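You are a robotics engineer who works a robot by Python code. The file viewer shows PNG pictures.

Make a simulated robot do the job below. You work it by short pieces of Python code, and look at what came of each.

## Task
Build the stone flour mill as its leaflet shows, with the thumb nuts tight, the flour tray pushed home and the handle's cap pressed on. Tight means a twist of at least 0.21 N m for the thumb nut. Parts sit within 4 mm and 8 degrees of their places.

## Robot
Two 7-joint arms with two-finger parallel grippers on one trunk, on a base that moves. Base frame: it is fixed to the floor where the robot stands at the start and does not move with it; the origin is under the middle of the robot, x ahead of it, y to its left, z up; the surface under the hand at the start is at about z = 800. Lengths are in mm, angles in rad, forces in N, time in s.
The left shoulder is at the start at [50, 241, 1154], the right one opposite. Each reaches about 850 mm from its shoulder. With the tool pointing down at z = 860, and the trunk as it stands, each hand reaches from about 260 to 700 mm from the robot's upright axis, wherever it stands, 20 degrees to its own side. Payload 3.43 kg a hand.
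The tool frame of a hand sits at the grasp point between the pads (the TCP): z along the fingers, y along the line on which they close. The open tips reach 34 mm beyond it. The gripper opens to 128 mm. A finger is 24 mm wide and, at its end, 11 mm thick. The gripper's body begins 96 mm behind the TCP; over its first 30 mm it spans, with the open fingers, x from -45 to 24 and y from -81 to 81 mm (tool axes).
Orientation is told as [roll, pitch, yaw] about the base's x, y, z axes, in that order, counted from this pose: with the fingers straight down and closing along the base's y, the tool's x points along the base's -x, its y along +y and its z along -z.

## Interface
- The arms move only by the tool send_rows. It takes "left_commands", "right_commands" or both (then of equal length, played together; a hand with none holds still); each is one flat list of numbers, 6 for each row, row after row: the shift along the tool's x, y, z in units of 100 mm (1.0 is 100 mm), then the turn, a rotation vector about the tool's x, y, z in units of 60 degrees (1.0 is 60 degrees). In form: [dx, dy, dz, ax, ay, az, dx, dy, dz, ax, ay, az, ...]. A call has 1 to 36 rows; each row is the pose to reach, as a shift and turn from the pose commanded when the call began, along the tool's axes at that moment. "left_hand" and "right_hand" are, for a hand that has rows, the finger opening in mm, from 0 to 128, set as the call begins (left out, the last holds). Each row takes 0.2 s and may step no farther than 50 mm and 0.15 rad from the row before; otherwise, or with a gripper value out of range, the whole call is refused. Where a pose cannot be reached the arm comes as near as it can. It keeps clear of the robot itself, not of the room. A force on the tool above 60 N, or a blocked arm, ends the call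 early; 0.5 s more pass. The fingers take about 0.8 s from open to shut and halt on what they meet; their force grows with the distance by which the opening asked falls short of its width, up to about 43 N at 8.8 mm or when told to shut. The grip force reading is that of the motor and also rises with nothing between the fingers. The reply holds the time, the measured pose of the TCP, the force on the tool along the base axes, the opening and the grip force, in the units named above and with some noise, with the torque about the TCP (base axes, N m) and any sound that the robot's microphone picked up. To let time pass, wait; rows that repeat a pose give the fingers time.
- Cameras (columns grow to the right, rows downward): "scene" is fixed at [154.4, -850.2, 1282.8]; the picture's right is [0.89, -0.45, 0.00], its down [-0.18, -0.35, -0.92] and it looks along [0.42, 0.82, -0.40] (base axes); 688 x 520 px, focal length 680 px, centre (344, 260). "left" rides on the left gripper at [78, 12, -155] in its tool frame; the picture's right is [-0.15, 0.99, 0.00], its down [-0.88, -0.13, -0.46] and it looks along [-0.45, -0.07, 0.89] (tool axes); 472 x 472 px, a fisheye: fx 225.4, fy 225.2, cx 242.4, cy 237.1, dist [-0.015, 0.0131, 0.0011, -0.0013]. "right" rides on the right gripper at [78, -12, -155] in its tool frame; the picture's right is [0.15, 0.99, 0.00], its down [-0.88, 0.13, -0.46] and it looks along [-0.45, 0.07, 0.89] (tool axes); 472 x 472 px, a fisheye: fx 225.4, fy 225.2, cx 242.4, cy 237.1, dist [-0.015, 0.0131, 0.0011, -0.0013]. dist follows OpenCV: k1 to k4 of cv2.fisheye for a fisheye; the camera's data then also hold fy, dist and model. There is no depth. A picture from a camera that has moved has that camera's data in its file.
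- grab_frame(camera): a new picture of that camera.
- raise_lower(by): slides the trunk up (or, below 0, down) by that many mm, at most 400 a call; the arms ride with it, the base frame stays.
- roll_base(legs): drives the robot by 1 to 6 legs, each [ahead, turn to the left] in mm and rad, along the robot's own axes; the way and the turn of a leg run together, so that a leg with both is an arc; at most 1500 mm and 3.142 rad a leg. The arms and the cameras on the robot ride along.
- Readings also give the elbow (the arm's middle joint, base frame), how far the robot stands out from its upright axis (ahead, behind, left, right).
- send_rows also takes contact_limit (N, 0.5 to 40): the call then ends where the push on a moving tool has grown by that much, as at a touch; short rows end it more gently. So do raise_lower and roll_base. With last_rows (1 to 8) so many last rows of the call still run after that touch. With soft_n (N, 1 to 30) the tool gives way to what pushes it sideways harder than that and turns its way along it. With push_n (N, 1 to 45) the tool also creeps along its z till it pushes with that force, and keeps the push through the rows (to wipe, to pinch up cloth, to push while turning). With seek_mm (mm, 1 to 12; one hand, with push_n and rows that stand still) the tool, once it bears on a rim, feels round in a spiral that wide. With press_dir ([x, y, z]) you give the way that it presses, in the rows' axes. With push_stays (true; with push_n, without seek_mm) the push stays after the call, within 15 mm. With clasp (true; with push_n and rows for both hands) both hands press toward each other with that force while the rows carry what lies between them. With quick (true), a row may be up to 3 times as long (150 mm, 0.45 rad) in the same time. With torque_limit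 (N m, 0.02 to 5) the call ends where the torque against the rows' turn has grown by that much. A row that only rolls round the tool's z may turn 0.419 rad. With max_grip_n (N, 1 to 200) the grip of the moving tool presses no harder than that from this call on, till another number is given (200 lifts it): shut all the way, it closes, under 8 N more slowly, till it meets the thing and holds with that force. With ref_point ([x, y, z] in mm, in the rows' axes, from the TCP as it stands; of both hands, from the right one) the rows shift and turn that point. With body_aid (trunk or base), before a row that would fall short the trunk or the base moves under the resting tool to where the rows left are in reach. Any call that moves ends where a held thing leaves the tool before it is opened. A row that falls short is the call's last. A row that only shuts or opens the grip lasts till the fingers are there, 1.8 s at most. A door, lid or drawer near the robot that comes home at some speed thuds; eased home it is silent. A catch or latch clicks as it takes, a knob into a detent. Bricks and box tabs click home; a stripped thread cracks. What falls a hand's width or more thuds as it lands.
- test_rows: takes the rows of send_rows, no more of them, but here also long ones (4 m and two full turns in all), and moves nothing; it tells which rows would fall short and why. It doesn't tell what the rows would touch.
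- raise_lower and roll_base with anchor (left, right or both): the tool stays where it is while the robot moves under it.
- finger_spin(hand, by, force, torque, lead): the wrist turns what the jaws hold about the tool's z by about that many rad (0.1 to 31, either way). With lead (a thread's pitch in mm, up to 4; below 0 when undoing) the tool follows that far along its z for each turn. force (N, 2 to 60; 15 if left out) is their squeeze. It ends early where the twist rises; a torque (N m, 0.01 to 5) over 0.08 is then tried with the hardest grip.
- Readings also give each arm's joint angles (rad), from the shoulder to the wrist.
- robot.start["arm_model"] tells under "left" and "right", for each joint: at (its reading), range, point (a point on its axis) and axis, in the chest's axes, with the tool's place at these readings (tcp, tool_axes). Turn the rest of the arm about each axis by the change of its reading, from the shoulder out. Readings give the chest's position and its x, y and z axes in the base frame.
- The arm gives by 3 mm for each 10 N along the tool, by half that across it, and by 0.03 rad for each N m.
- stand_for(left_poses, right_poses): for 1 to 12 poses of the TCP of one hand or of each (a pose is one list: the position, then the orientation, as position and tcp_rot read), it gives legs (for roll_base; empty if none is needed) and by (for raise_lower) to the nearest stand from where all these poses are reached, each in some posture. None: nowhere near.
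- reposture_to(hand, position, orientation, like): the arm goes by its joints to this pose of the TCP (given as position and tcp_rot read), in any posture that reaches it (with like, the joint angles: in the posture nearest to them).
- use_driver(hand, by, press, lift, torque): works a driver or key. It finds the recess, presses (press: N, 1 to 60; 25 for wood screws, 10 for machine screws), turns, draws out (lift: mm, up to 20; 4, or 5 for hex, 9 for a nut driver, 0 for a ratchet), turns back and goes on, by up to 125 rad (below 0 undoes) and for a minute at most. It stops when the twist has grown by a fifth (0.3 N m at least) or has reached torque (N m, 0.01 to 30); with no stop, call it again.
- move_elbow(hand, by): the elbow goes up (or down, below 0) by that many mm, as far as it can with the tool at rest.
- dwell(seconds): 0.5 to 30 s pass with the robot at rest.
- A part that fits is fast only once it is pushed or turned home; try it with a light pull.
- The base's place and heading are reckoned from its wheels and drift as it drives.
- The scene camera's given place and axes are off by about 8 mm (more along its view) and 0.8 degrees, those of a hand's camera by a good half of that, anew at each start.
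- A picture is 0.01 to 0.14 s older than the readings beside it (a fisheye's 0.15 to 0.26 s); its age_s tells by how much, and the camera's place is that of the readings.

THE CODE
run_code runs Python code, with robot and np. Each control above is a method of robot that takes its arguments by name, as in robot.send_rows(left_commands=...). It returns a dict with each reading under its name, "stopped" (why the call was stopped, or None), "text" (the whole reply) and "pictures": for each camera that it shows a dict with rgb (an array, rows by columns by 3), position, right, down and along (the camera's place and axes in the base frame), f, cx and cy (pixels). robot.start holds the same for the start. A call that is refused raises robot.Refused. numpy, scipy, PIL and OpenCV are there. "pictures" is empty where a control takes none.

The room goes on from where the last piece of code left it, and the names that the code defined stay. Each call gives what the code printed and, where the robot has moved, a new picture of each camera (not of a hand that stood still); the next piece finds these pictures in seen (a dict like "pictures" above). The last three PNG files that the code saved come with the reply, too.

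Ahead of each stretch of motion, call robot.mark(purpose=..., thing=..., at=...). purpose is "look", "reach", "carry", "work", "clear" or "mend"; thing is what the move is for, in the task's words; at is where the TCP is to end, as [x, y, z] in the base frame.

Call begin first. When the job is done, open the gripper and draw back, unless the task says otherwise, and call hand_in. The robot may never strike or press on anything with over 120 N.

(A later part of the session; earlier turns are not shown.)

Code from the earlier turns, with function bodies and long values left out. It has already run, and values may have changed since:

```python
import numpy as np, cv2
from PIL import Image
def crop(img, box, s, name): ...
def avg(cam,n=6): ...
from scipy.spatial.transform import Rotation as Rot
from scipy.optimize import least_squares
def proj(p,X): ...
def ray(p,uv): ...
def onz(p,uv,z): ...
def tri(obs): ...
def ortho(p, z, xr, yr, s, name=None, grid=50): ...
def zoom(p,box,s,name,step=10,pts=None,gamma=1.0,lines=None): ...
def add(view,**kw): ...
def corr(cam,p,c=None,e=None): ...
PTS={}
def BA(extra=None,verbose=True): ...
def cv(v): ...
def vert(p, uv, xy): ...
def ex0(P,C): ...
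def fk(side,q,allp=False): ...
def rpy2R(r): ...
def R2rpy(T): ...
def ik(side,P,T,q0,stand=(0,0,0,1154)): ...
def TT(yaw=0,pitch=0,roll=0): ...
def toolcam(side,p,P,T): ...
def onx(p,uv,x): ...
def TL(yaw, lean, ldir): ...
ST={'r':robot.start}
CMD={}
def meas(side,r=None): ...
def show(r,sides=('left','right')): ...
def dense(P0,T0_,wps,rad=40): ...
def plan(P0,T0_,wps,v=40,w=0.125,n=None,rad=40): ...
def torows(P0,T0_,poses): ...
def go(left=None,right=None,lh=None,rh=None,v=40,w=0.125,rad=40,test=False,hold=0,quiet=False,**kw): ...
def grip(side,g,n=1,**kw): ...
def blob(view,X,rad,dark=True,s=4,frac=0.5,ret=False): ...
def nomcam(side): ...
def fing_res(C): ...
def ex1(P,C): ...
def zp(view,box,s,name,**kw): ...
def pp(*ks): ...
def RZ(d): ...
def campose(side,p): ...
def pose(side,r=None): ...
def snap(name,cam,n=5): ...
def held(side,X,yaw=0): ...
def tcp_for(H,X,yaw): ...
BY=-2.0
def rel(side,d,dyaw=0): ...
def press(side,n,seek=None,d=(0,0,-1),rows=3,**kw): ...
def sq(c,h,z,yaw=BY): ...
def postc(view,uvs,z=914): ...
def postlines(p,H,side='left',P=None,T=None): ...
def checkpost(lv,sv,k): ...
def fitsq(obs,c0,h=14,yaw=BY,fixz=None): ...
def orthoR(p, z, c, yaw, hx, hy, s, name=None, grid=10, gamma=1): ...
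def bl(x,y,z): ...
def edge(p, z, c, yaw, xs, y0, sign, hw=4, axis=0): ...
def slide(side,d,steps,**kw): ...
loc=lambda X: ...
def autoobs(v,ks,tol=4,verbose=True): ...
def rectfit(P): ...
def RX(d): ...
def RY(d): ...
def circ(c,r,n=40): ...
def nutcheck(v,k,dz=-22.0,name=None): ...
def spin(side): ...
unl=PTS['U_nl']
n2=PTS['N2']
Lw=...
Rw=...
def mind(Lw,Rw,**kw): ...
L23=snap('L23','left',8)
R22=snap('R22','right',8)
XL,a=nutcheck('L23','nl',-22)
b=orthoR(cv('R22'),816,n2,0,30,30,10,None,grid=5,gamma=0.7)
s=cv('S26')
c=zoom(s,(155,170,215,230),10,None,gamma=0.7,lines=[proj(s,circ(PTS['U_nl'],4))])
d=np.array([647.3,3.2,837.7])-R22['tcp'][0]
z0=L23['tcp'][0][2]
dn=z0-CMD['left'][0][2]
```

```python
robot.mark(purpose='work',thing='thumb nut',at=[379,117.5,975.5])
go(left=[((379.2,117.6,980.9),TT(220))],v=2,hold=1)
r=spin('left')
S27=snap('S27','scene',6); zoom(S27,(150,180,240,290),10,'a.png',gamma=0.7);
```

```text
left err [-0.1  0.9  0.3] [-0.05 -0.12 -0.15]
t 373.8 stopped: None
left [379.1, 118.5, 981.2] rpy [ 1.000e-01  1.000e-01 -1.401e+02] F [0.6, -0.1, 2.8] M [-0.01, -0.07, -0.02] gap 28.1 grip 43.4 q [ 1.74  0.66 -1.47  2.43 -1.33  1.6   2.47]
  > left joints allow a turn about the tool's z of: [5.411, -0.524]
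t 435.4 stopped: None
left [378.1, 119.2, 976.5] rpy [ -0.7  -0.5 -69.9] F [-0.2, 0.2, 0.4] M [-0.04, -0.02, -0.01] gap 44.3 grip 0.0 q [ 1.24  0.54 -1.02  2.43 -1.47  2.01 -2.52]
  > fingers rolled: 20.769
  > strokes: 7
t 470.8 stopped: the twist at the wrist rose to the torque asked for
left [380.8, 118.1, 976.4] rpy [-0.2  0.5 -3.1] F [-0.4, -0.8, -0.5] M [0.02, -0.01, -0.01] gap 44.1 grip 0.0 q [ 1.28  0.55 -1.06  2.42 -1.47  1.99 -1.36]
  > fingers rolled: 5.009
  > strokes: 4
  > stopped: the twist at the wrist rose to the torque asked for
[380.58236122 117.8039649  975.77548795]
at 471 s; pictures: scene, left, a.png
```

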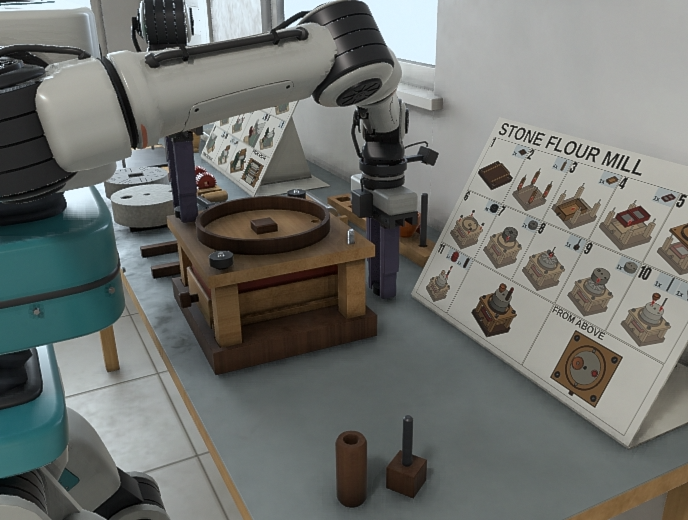

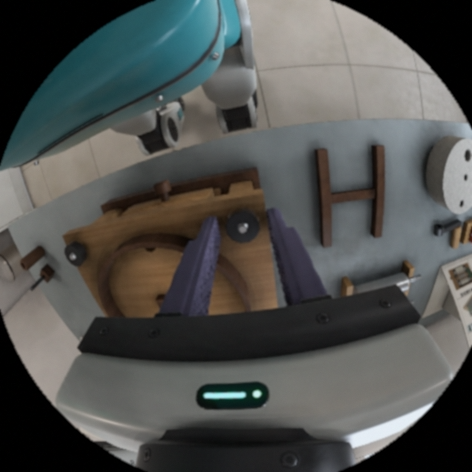

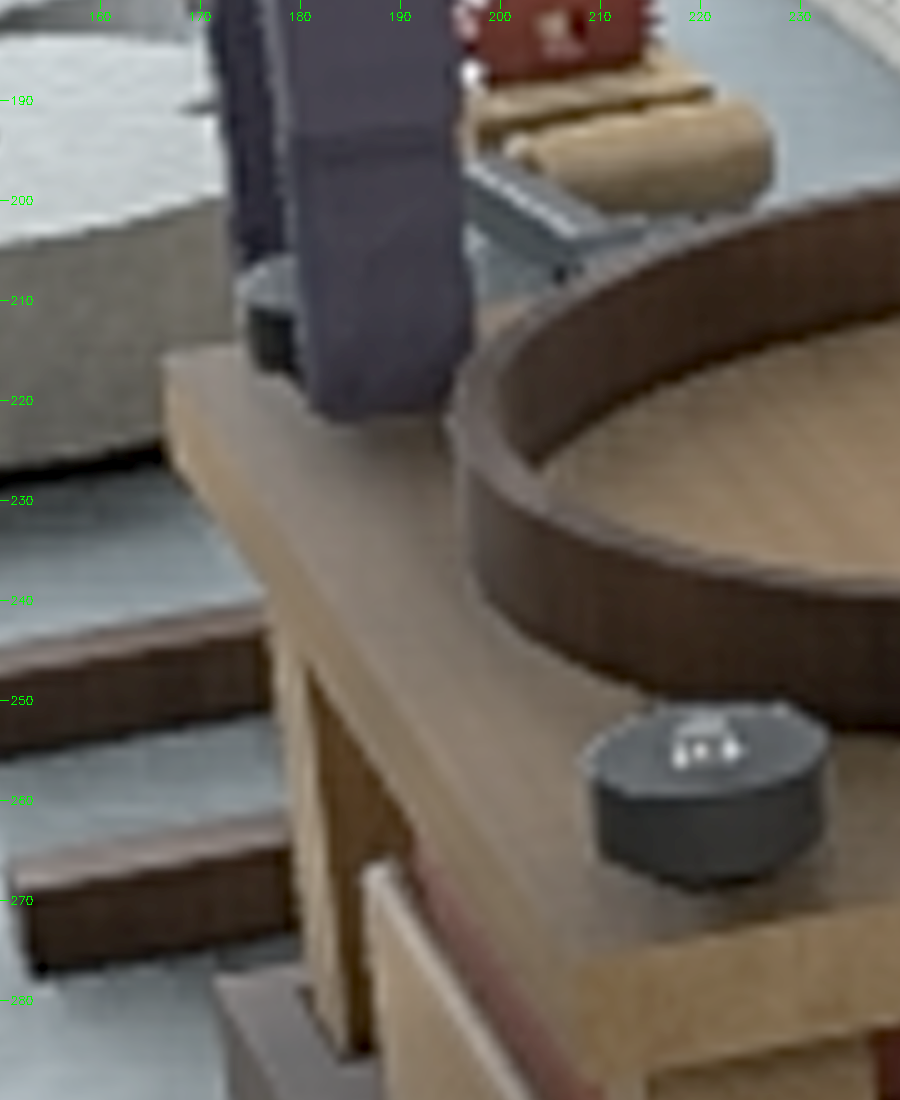

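```python
PL,TLc=CMD['left']; PR,TR=CMD['right']; ufr=(PTS['U_fr']+np.array([548.5,-87.8,956.3]))/2
Lw=[((PL[0],PL[1],1020),TT(-3),20),((385,420,1020),TT(40),80),((366,691,960),TT(88))]
Rw=[((PR[0],PR[1],1014),TT(178),22),((ufr[0],ufr[1],1014),TT(250),10),((ufr[0],ufr[1],1000),TT(255))]
mind(Lw,Rw); go(left=Lw,right=Rw,test=True)
robot.mark(purpose='carry',thing='thumb nut',at=[ufr[0],ufr[1],981])
go(left=Lw,right=Rw,lh=66,hold=2)
L24=snap('L24','left',8); R23=snap('R23','right',8); S28=snap('S28','scene',8)
p=cv('R23'); P,T=R23['tcp']; print(P)
a=zoom(p,(210,190,270,250),10,None,gamma=0.6,lines=[proj(p,circ(P+T@[0,0,22.3],4)),proj(p,circ(P+T@[0,0,22.3],14.3))])
s=cv('S28'); c=zoom(s,(320,195,380,255),10,None,gamma=0.7,lines=[proj(s,circ(ufr,4)),proj(s,circ(ufr+[0,0,22],4))])
Image.fromarray(np.hstack([a,c])).save('a.png')
zp('L24',(100,0,400,320),4,'b.png',gamma=0.9);
```

```text
[291. 296. 314. 336. 361. 390. 422. 457. 495. 535. 577. 619. 662. 706.
 750. 786. 800.]
17 rows; every row is in reach
left err [ 0.1  1.9 -0.1] [-0.23 -0.11 -0.11]
right err [ 1.3 -0.2 -0.8] [0.1  0.15 0.09]
t 474.7 stopped: None
left [366.1, 692.9, 959.9] rpy [-0.1  0.2 87.9] F [1.7, 0.3, -0.7] M [-0.02, 0.0, 0.0] gap 66.4 grip 0.1 q [ 1.18  1.87 -1.21  1.39 -1.46  1.58 -2.06]
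right [549.4, -88.2, 999.2] rpy [-2.000e-01  1.000e-01 -1.049e+02] F [-0.9, -0.4, -0.3] M [0.01, -0.02, 0.01] gap 29.0 grip 42.8 q [ 2.05  0.45 -1.91  1.77 -1.16  1.38 -0.11]
  > left joints allow a turn about the tool's z of: [0.873, -5.061]
  > right joints allow a turn about the tool's z of: [3.491, -2.967]
[ 548.29170313  -88.33105458 1000.02878182]
at 475 s; pictures: scene, right, left, a.png, b.png
```

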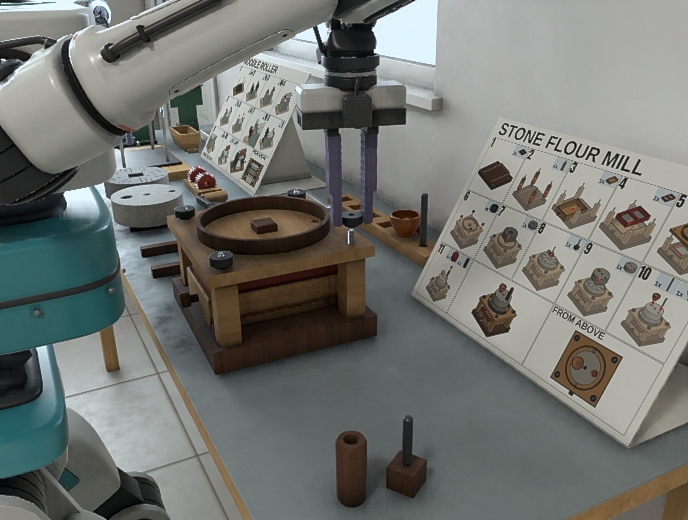

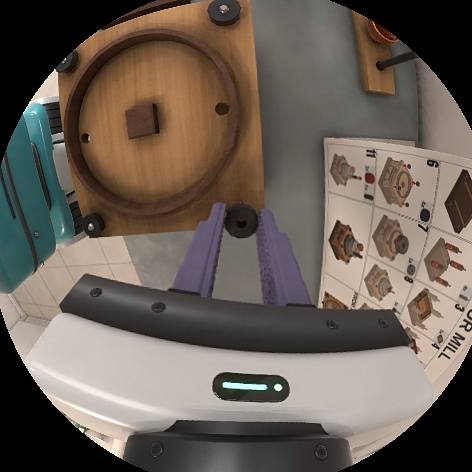

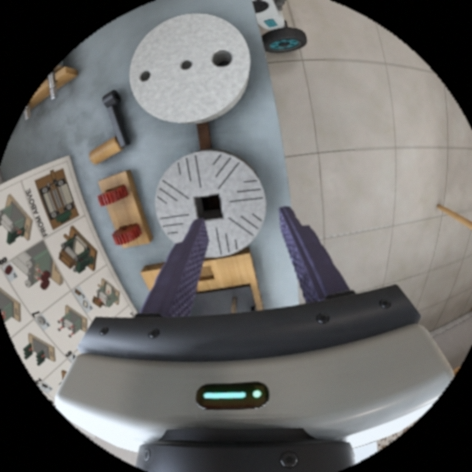

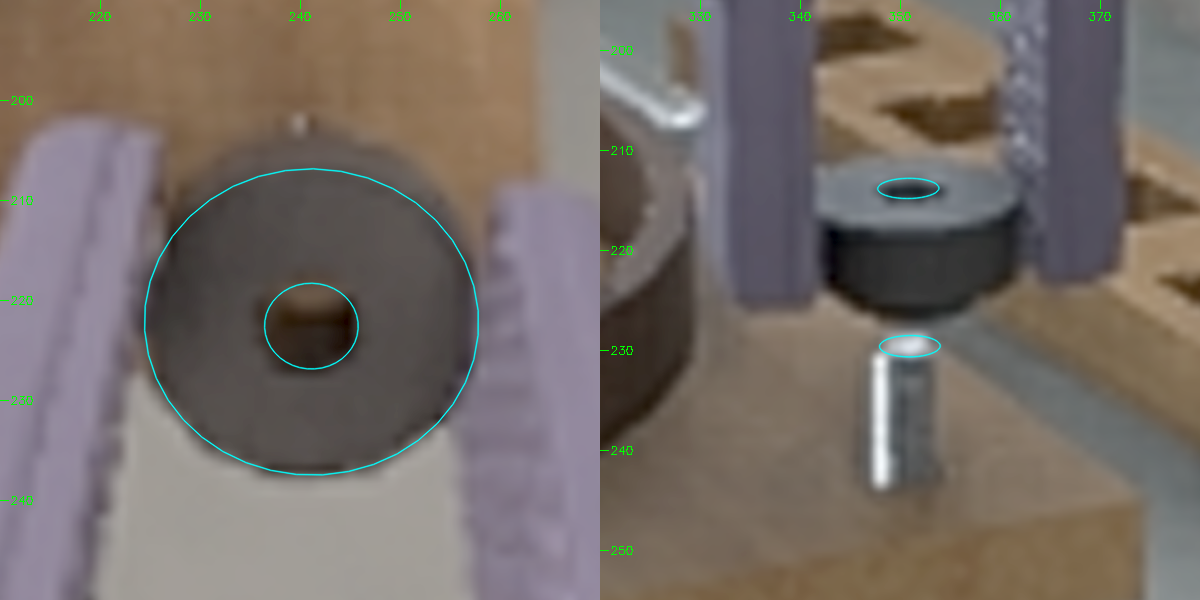

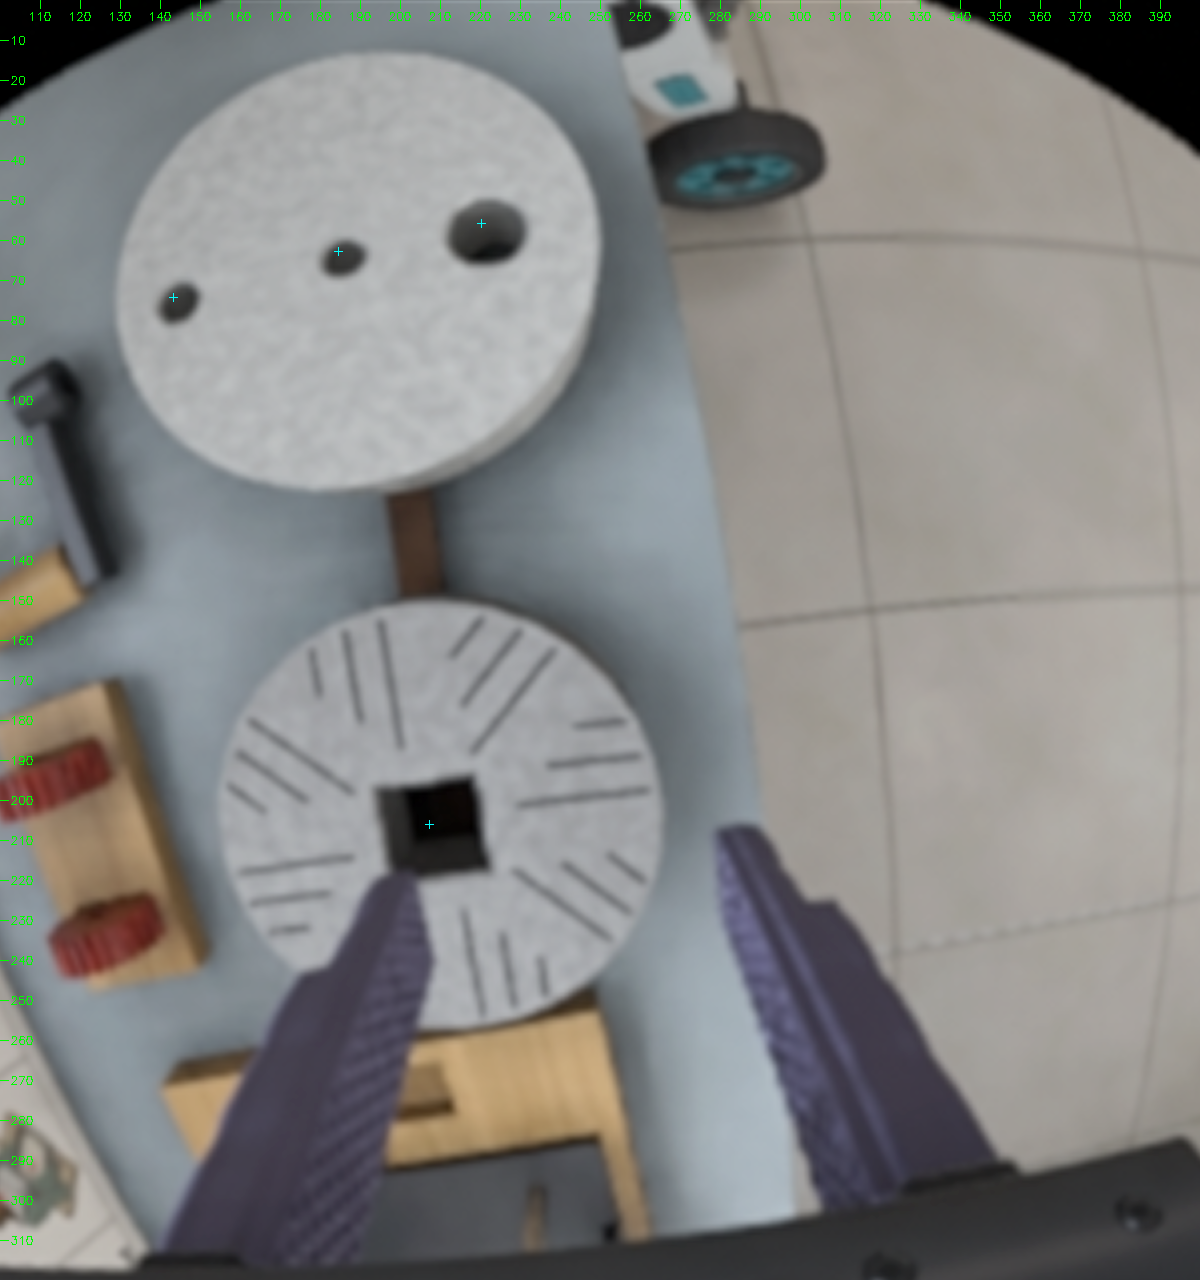

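```python
z0=R23['tcp'][0][2]
r=go(right=[rel('right',[-0.3,0.3,-3])+(1,),rel('right',[-0.3,0.3,-26])],v=2.4,contact_limit=7)
CMD['right']=pose('right'); dn=z0-CMD['right'][0][2]; print('went down',dn,CMD['right'][0])
if dn>17:
    robot.mark(purpose='work',thing='thumb nut',at=[548,-88,975.5])
    r=spin('right')
S29=snap('S29','scene',6); zoom(S29,(150,180,400,340),5,'a.png',gamma=0.7);
```

```text
t 477.7 stopped: stopped in row 12 (right hand): the force on the tool changed by as much as was asked; the commanded pose now lies on the row's line, as far along as the tool got
right [546.9, -87.7, 980.5] rpy [-2.00e-01  1.00e-01 -1.05e+02] F [-1.3, -0.2, 0.2] M [-0.01, 0.01, 0.01] gap 29.0 grip 42.9 q [ 2.02  0.44 -1.93  1.78 -1.2   1.35 -0.09]
  > right joints allow a turn about the tool's z of: [3.491, -2.967]
  > stopped in row 12 (right hand): the force on the tool changed by as much as was asked; the commanded pose now lies on the row's line, as far along as the tool got
went down 19.02470060316159 [547.21720691 -87.6495506  981.00408122]
t 539.9 stopped: None
right [546.9, -87.6, 977.5] rpy [-0.2 -0.5 82.2] F [-0.3, 0.3, -1.1] M [0.0, -0.02, 0.0] gap 44.9 grip 0.0 q [ 1.67  0.5  -1.52  1.8  -1.46  1.64  3.01]
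  > fingers rolled: 18.85
  > strokes: 7
t 588.1 stopped: the twist at the wrist rose to the torque asked for
right [546.2, -88.5, 976.3] rpy [-2.000e-01  1.000e-01  1.356e+02] F [0.7, 0.4, 0.1] M [-0.01, 0.01, -0.02] gap 44.9 grip 0.0 q [ 1.53  0.48 -1.35  1.8  -1.56  1.78  2.09]
  > fingers rolled: 8.378
  > strokes: 5
  > stopped: the twist at the wrist rose to the torque asked for
[546.36935945 -87.79345048 976.70981988]
at 588 s; pictures: scene, right, a.png
```

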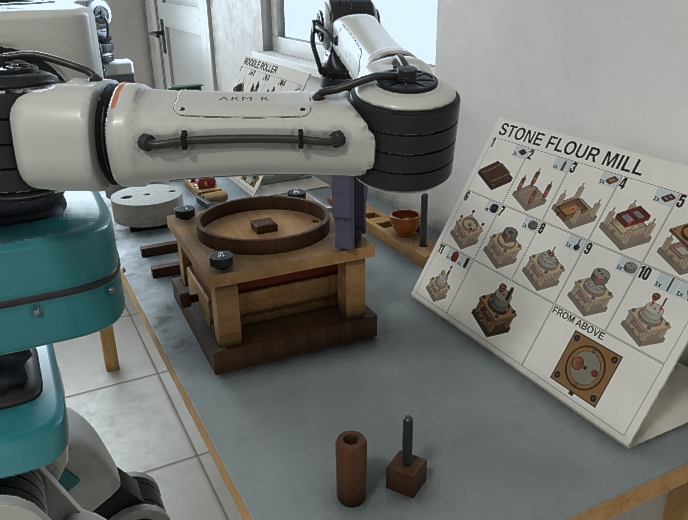

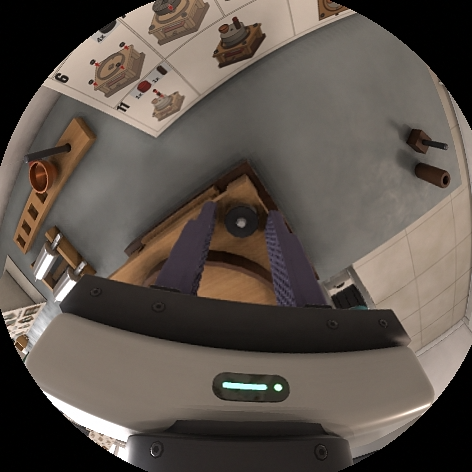

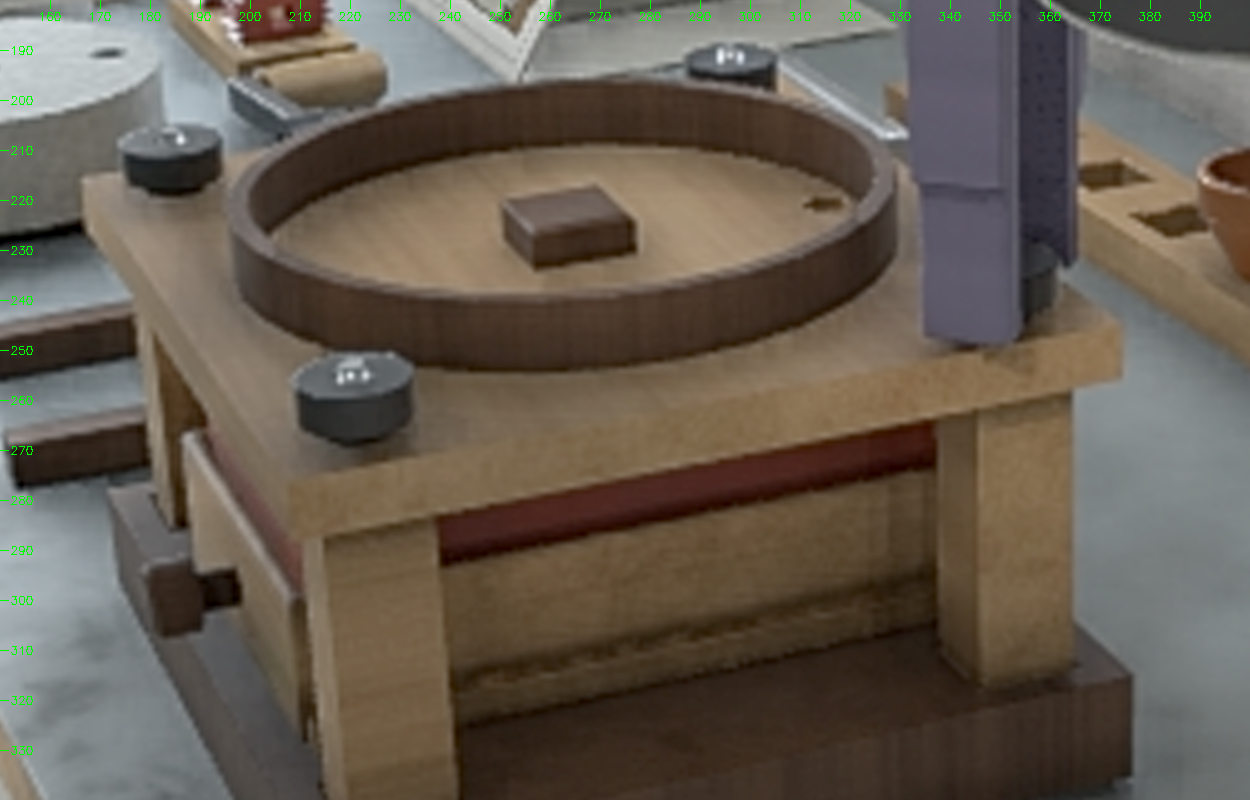

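```python
L25=snap('L25','left',10); print(L25['tcp'][0],L24['tcp'][0])
autoobs('L25',['Rc','Rh','Rf'])
p=cv('L25')
def circfit(p,z,c,r,sign=-1,angs=None,hw=5):
    pts=[]
    for a in (angs if angs is not None else np.arange(0,360,10)):
        t=np.arange(-hw,hw,0.1); acc=0
        for da in np.radians(np.linspace(-3,3,7)*min(1,40/r if r>40 else 1)+a):
            X=np.stack([c[0]+(r+t)*np.cos(da),c[1]+(r+t)*np.sin(da),np.full_like(t,z)],-1); uv=proj(p,X).astype(np.float32)
            acc=acc+cv2.remap(p['rgb'].astype(np.float32).mean(2),uv[None,:,0],uv[None,:,1],cv2.INTER_CUBIC)[0]
        g=np.convolve(np.gradient(acc)*sign,np.ones(9)/9,'same'); i=np.argmax(g[5:-5])+5
        w=np.clip(g-0.5*g[i],0,None)*(np.abs(t-t[i])<2.5); e=r+(w*t).sum()/(w.sum()+1e-9)
        pts.append([c[0]+e*np.cos(np.radians(a)),c[1]+e*np.sin(np.radians(a))])
    pts=np.array(pts); s=least_squares(lambda x:np.linalg.norm(pts-x[:2],axis=1)-x[2],[c[0],c[1],r],loss='cauchy',f_scale=0.3)
    return np.round(s.x,2),np.round(np.median(np.abs(s.fun)),2)
for z in(855,857,859): print('bed',z,circfit(p,z,(407,693),70))
for z in(860,862): print('runner',z,circfit(p,z,(396,518),70))
print(tri([(cv('S0'),(135.5,174.5)),(p,(208.3,207.2))]))
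orthoR(p,857,(407,693),0,85,85,7,'a.png',gamma=1.0);
```

```text
[365.32417045 692.1236638  960.10657086] [365.67132073 692.73004316 960.20939482]
L25 Rc -1.8,2.0 d11.7 | Rh -2.0,1.9 d12.4 | Rf -1.7,2.6 d20.0
bed 855 (array([407.79, 693.37,  70.38]), np.float64(0.26))
bed 857 (array([407.32, 692.71,  69.81]), np.float64(0.23))
bed 859 (array([406.88, 692.09,  69.27]), np.float64(0.21))
runner 860 (array([395.59, 517.34,  70.42]), np.float64(0.09))
runner 862 (array([395.24, 518.09,  69.87]), np.float64(0.1))
(array([408.9293949 , 692.35578686, 856.28487596]), [array([-0.4,  0.1]), array([-0.7,  0.1])])
at 588 s; pictures: a.png
```

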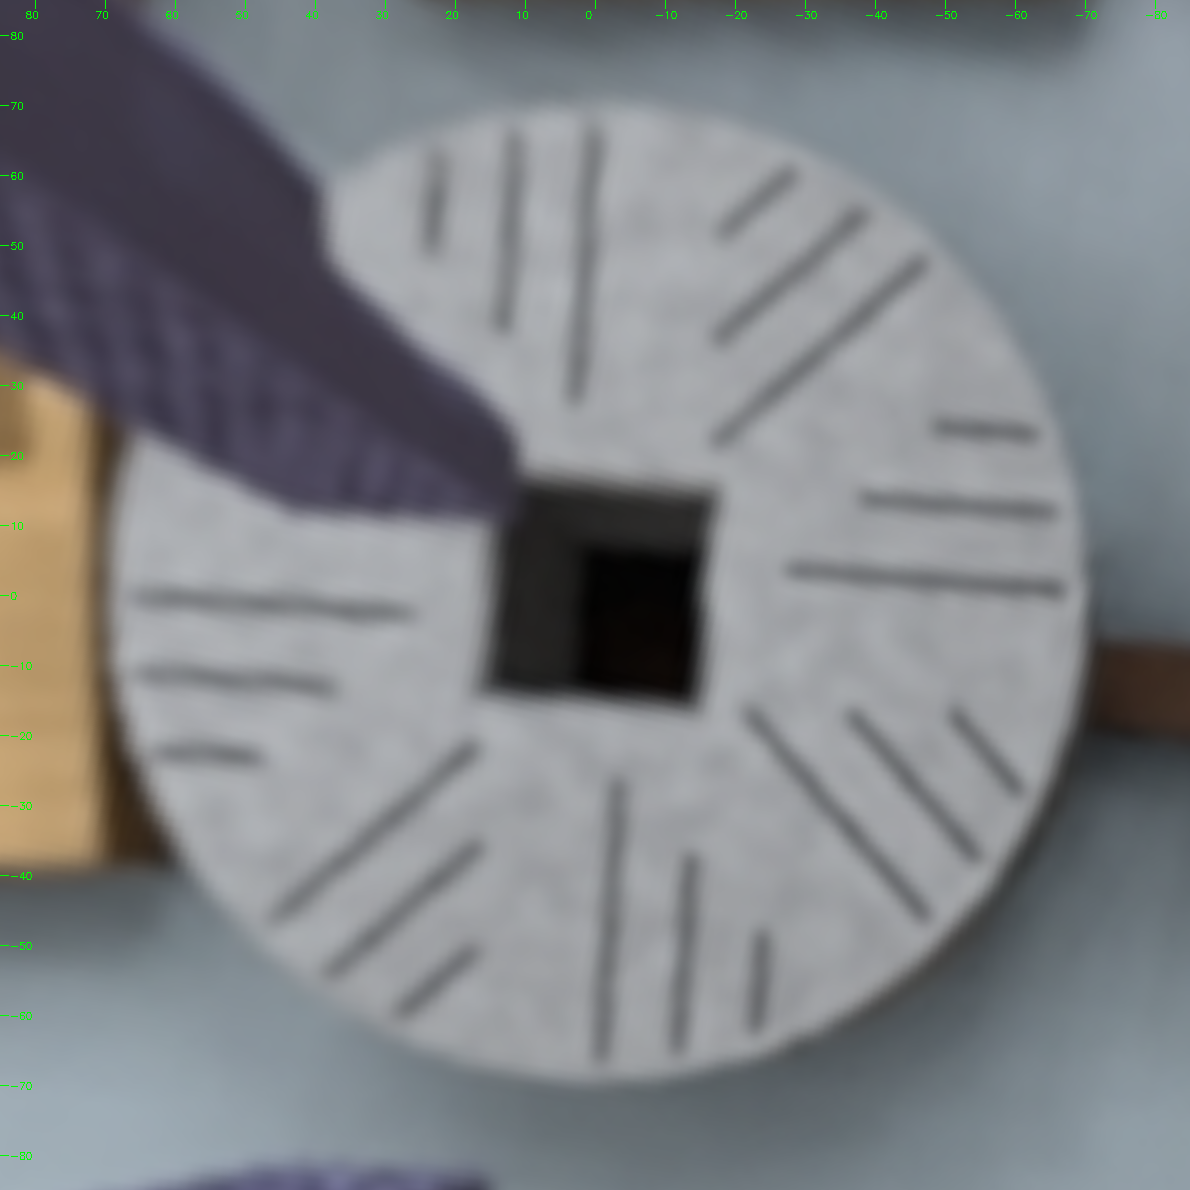

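```python
p=cv('R23')
print('ring inner base',circfit(p,940,(463,15),86,-1,angs=np.arange(150,330,10),hw=4))
for z in(956,958,960,962): print(z,'ring outer top',circfit(p,z,(463,15),94,1,angs=np.arange(170,300,10),hw=4))
s=cv('S29'); c=np.array([463,15,940.]); u=(s['position']-c)[:2]; u/=np.linalg.norm(u); q=c[:2]+u*94
print(proj(s,[q[0],q[1],940]),[proj(s,[q[0],q[1],z]).round(1) for z in(956,958,960,962)])
orthoR(p,950,(463,15),BY,30,30,14,'a.png',gamma=0.8,grid=5)
zoom(s,(235,205,295,265),14,'b.png',gamma=0.7,step=5,lines=[proj(s,sq(c,15,950)),proj(s,sq(c,15,940)),proj(s,circ(c,94,90)),proj(s,circ(c+[0,0,20],94,90))])
qR=np.array(ST['r']['right_joint angles']); st=(118,0,0,1154)
for P in[(560,-230,1060),(590,-190,1050),(520,-250,1080),(600,-170,1040)]:
    q,e,el=ik('right',P,TT(135),qR,st); print(P,q.round(2),round(e,1),el.round(),proj(s,el-[0,0,95]).round())
print(proj(s,[463,15,1000]))
```

```text
ring inner base (array([463.68,  14.53,  85.64]), np.float64(0.35))
956 ring outer top (array([465.35,  14.81,  96.71]), np.float64(0.18))
958 ring outer top (array([465.89,  13.91,  95.43]), np.float64(0.42))
960 ring outer top (array([468.19,  15.42,  95.87]), np.float64(0.53))
962 ring outer top (array([464.97,  15.2 ,  96.23]), np.float64(0.68))
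[264.8955731  253.62528194] [array([264.2, 242. ]), array([264.1, 240.5]), array([264., 239.]), array([263.9, 237.5])]
(560, -230, 1060) [ 1.65  0.81 -1.22  1.77 -1.43  1.96  1.79] 0.0 [ 394. -452. 1179.] [394. 256.]
(590, -190, 1050) [ 1.65  0.66 -1.26  1.64 -1.48  1.92  1.79] 0.0 [ 423. -417. 1180.] [402. 232.]
(520, -250, 1080) [ 1.73  0.92 -1.23  1.9  -1.31  1.98  1.83] 0.0 [ 366. -477. 1193.] [377. 258.]
(600, -170, 1040) [ 1.64  0.6  -1.28  1.6  -1.5   1.9   1.8 ] 0.0 [ 434. -401. 1178.] [403. 226.]
[260.64240445 187.01035164]
at 588 s; pictures: a.png, b.png
```

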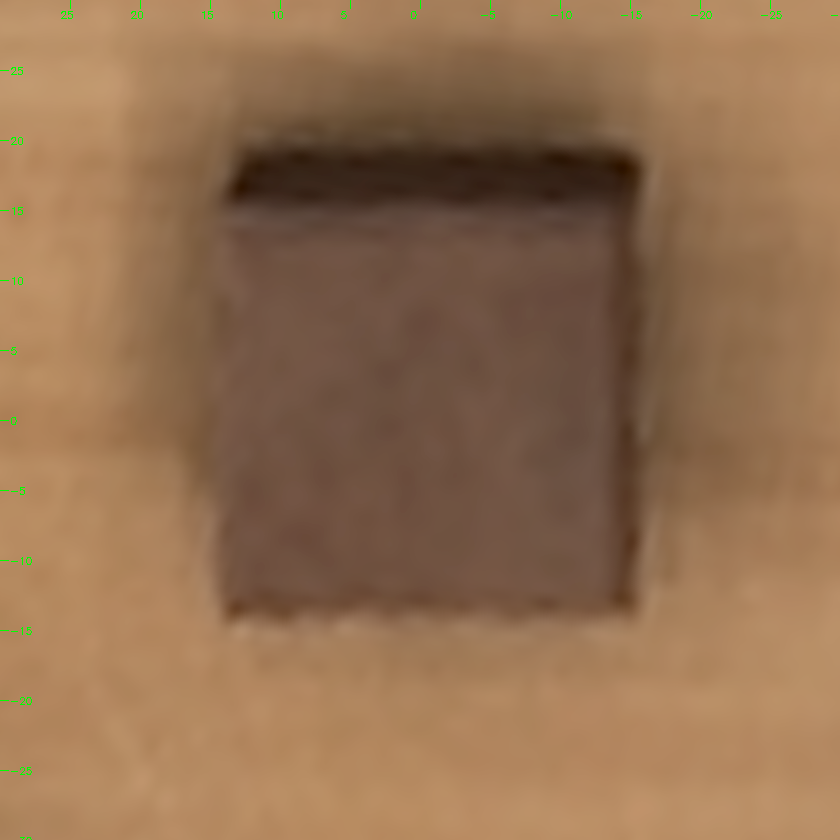

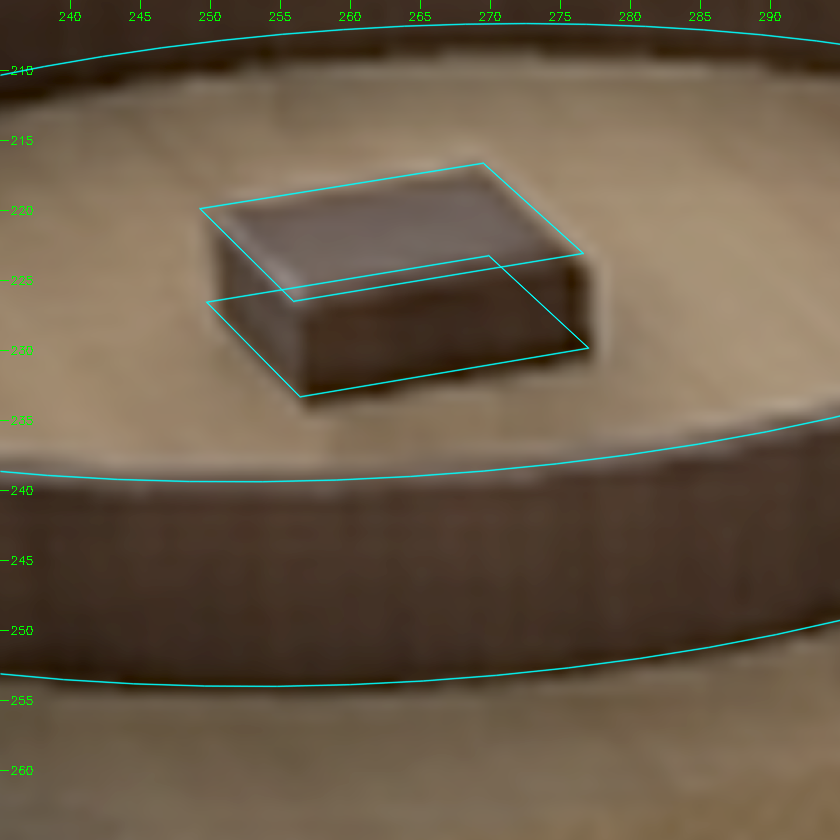

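```python
SY=-4.3; SC=np.array([407.4,692.7,856.5]); G=SC+RZ(SY)@[-42.75,0,0]
CMD['left']=L25['tcp']; PR,TR=CMD['right']
Lw=[((G[0],G[1],898),TT(90+SY))]; Rw=[((PR[0],PR[1],1025),TR,20),((560,-215,1040),TT(195))]
robot.mark(purpose='reach',thing='bed stone',at=[G[0],G[1],868.5])
go(left=Lw,right=Rw,rh=30,hold=2)
L26=snap('L26','left',8); R24=snap('R24','right',8); p=cv('L26'); P,T=L26['tcp']; print(P)
print(circfit(p,856.5,SC,70,angs=np.r_[-60:-10:8,200:300:8]))
tips=[proj(p,np.array([P+T@[a,b,34] for a,b in[(12,s*33),(-12,s*33),(-12,s*44),(12,s*44),(12,s*33)]])*[1,1,0]+[0,0,856.5]) for s in(-1,1)]
zoom(p,(130,130,330,300),6,'a.png',lines=tips+[proj(p,sq(SC,15.5,856.5,SY)),proj(p,circ(SC,70,90))]);
```

```text
left err [ 1.6 -1.3  0.3] [-0.18 -0.16  0.07]
right err [ 0.9 -2.2 -0.3] [ 0.34  0.27 -0.36]
t 590.8 stopped: None
left [366.4, 694.6, 898.3] rpy [-0.2  0.2 85.8] F [-0.2, -0.3, -0.1] M [0.0, -0.03, 0.01] gap 66.4 grip 0.1 q [ 1.14  1.84 -1.38  1.37 -1.41  1.38 -2.12]
right [560.9, -217.2, 1039.7] rpy [  -0.4   -0.2 -165.4] F [0.4, -0.3, -1.0] M [-0.05, 0.01, -0.05] gap 30.2 grip 0.1 q [ 1.72  0.81 -1.39  1.8  -1.4   1.82  0.76]
  > left joints allow a turn about the tool's z of: [0.873, -5.061]
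  > right joints allow a turn about the tool's z of: [2.269, -3.665]
[365.9037437  695.08837596 898.14684725]
(array([408.07, 692.6 ,  70.31]), np.float64(0.12))
at 591 s; pictures: scene, right, left, a.png
```

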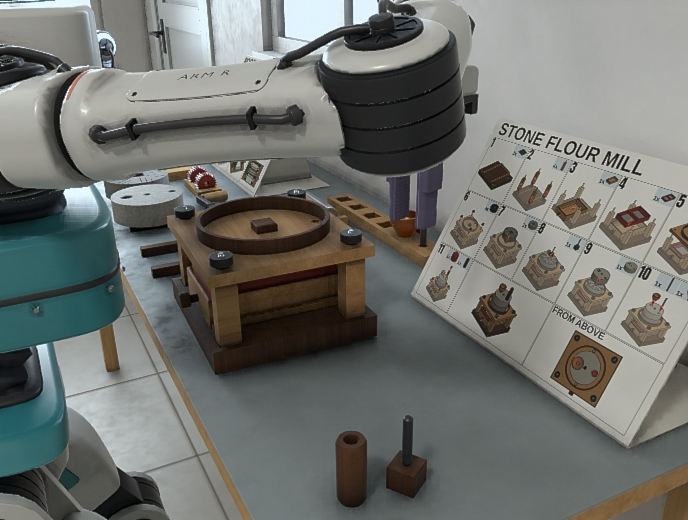

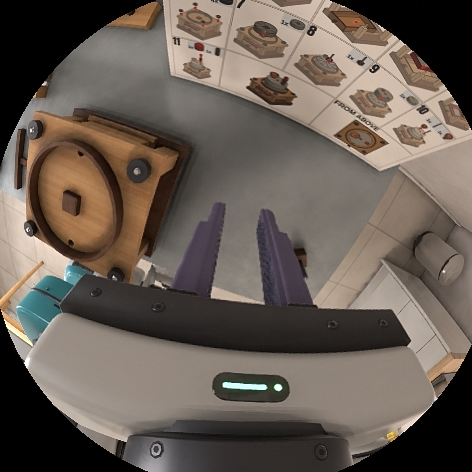

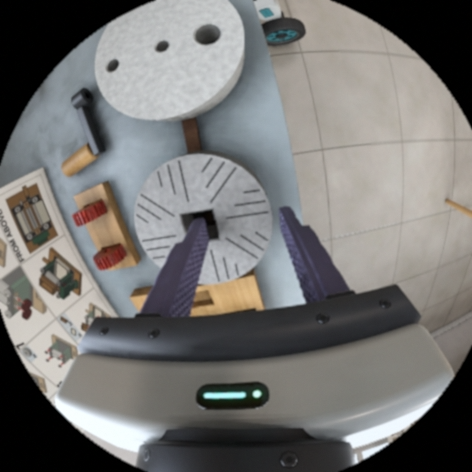

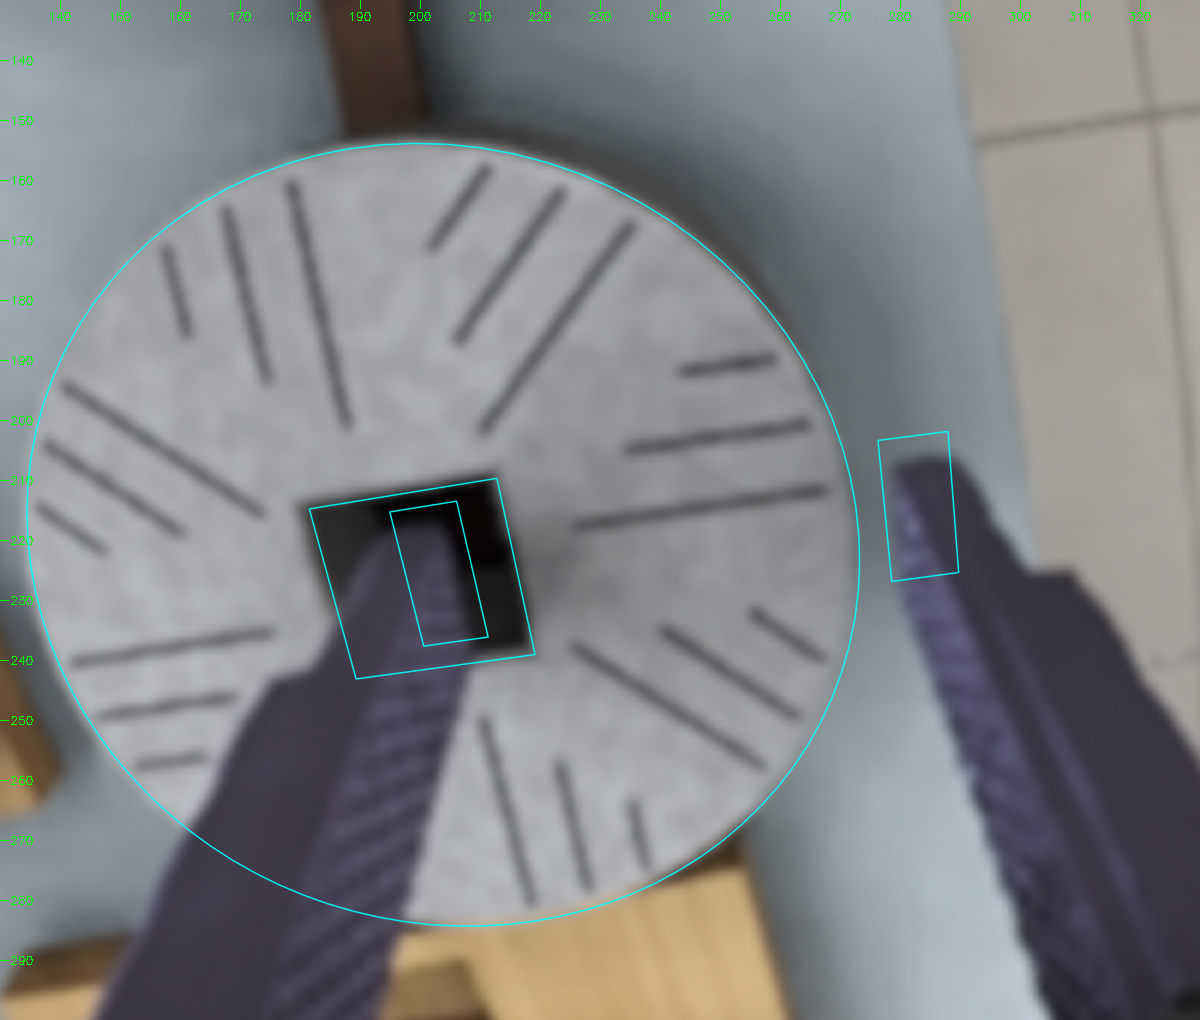

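```python
r=go(left=[rel('left',[-0.5,0.3,-5])+(2,),rel('left',[-0.5,0.3,-29.8])],v=6,contact_limit=6)
if not r['stopped']:
    r=grip('left',0)
L27=snap('L27','left',8); p=cv('L27'); P,T=L27['tcp']; print(P,np.degrees(R2rpy(T)))
print(circfit(p,856.5,SC,70,angs=np.r_[-60:-10:8,200:300:8]))
orthoR(p,856.5,SC,SY,85,85,6,'a.png');
```

```text
left err [ 0.8  0.4 -0.1] [-0.18 -0.16  0.07]
t 592.7 stopped: None
left [365.1, 696.6, 868.1] rpy [-0.2  0.2 85.8] F [0.3, 0.8, -0.7] M [0.01, -0.01, -0.01] gap 66.4 grip 0.0 q [ 1.11  1.82 -1.45  1.36 -1.38  1.28 -2.13]
  > left joints allow a turn about the tool's z of: [0.873, -5.061]
t 593.7 stopped: None
left [365.4, 696.6, 867.9] rpy [-0.3  0.2 85.8] F [0.1, 0.7, 0.2] M [-0.01, 0.01, 0.03] gap 54.0 grip 43.6 q [ 1.11  1.82 -1.45  1.36 -1.38  1.28 -2.13]
  > left joints allow a turn about the tool's z of: [0.873, -5.061]
[365.0500739  696.75031815 867.698064  ] [-0.20844268  0.19401701 85.8237214 ]
(array([407.71, 693.57,  70.18]), np.float64(0.16))
at 594 s; pictures: scene, left, a.png
```

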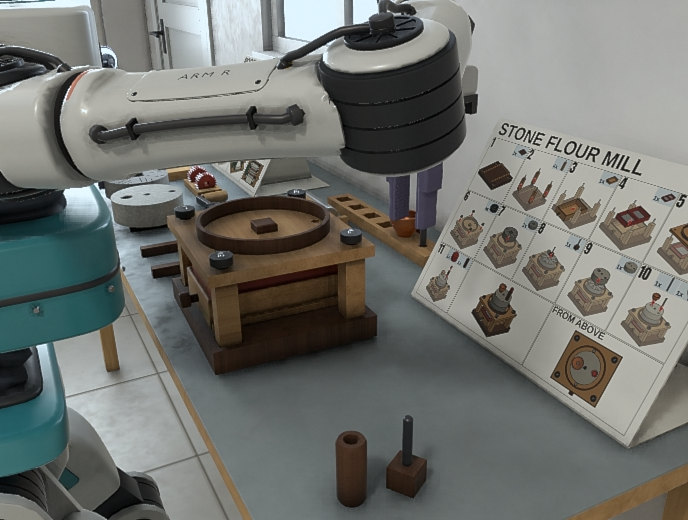

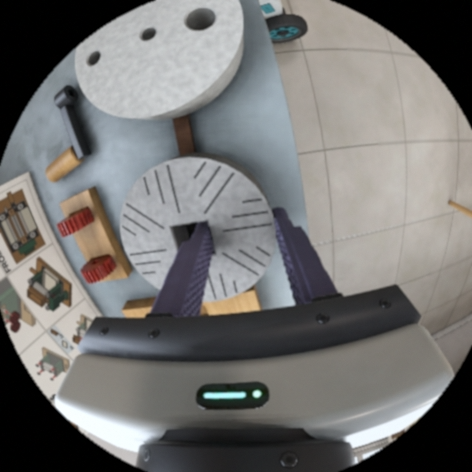

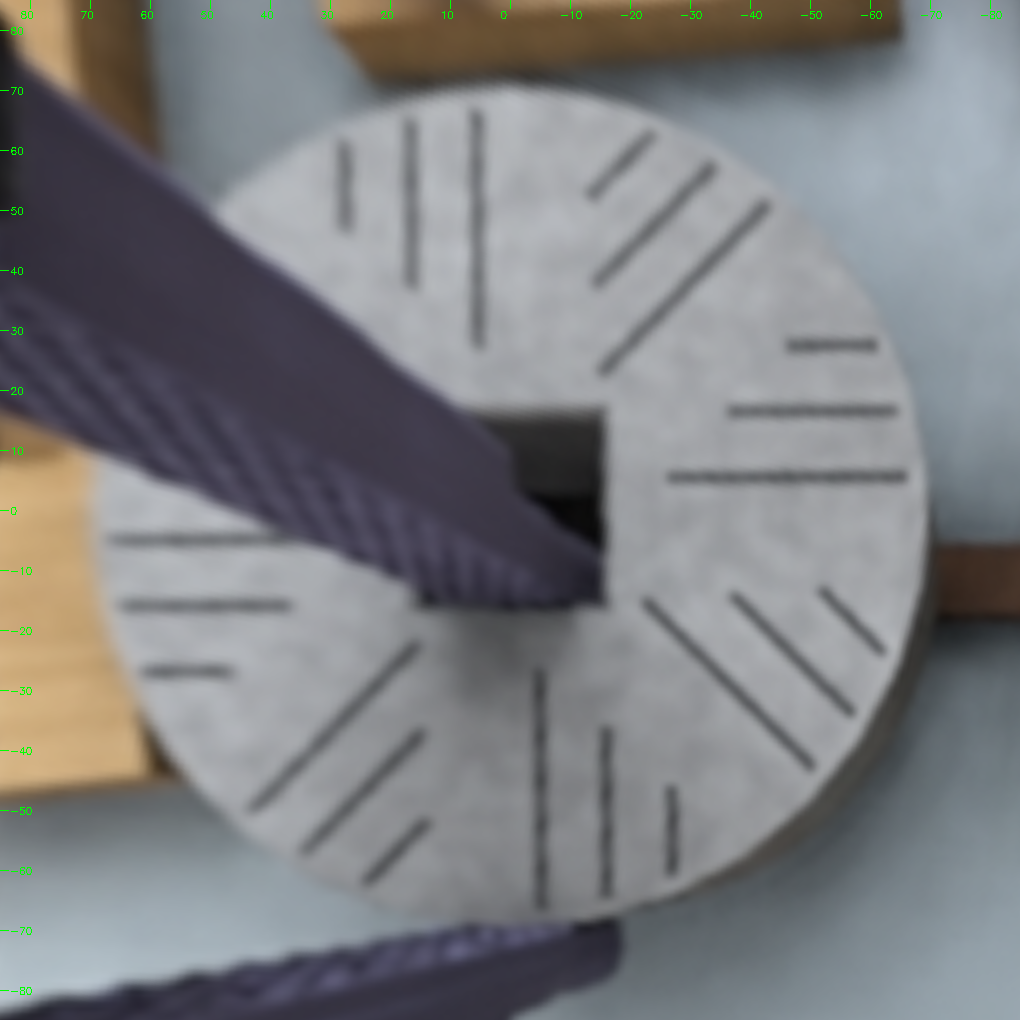

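```python
CMD['left']=(P,T); HS0=held('left',(407.7,693.3,856.5),-4.2)
robot.mark(purpose='carry',thing='bed stone',at=[464.5,57,989])
r=go(left=[rel('left',[0,0,19])],v=6,hold=3)
L28=snap('L28','left',8); P,T=L28['tcp']; print(P,np.degrees(R2rpy(T)))
a=zoom(L27,(110,145,300,310),3.5,None); b=zoom(L28,(110,145,300,310),3.5,None)
Image.fromarray(np.hstack([a,b])).save('a.png')
def facefit(pa,pb,c,yaw,maskf):
    # rigid motion (in the tool frame) of a flat face between two pictures of the same hand camera
    xs=np.arange(-68,68,0.8); X,Y=np.meshgrid(xs,xs); m=maskf(X,Y); Q=np.stack([X[m],Y[m],0*X[m]],-1)
    Ro=RZ(yaw); ga=cv2.GaussianBlur(pa['rgb'].astype(np.float32).mean(2),(0,0),0.7); gb=cv2.GaussianBlur(pb['rgb'].astype(np.float32).mean(2),(0,0),0.7)
    hp=lambda g:g-cv2.GaussianBlur(g,(0,0),5)
    ga=hp(ga); gb=hp(gb)
    from scipy.ndimage import map_coordinates as mc
    smp=lambda g,uv:mc(g,[uv[:,1],uv[:,0]],order=1)
    ref=smp(ga,proj(pa,Q@Ro.T+c))
    def f(x): return smp(gb,proj(pa,Q@(Rot.from_rotvec(x[3:6]/70).as_matrix()@Ro).T+c+x[:3]))*x[6]-ref
    s=least_squares(f,np.r_[np.zeros(6),1],diff_step=None,x_scale=1,loss='soft_l1',f_scale=3,jac=lambda x:np.stack([(f(x+e*0.05)-f(x-e*0.05))/0.1 for e in np.eye(7)],1))
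    return s.x[:3],s.x[3:6]/70,np.std(s.fun)/np.std(ref)
bedmask=lambda X,Y:(np.hypot(X,Y)<66)&(np.maximum(abs(X),abs(Y))>19)&~((Y>5)&(X>-15+0.45*(Y-15)-4)&(X<15+0.72*(Y-5)+5))
SC=np.array([407.7,693.3,856.5])
d,w,e=facefit(cv('L27'),cv('L28'),SC,-4.2,bedmask); print(d.round(2),np.degrees(w).round(2),e)
```

```text
left err [ 0.7 -0.9  0.6] [ 0.55  0.17 -0.22]
t 596.2 stopped: None
left [365.8, 695.9, 887.3] rpy [ 0.  -0.3 85.6] F [-0.1, -0.8, -15.2] M [0.08, 0.68, 0.0] gap 54.0 grip 43.2 q [ 1.14  1.84 -1.41  1.39 -1.42  1.34 -2.11]
  > left joints allow a turn about the tool's z of: [0.873, -5.061]
[365.55789361 695.86840329 887.20865613] [-2.73085802e-02 -2.23159588e-01  8.56863635e+01]
[-0.03 -0.03  0.07] [-0.02  0.01 -0.01] 0.10768567603971124
at 596 s; pictures: scene, left, a.png
```

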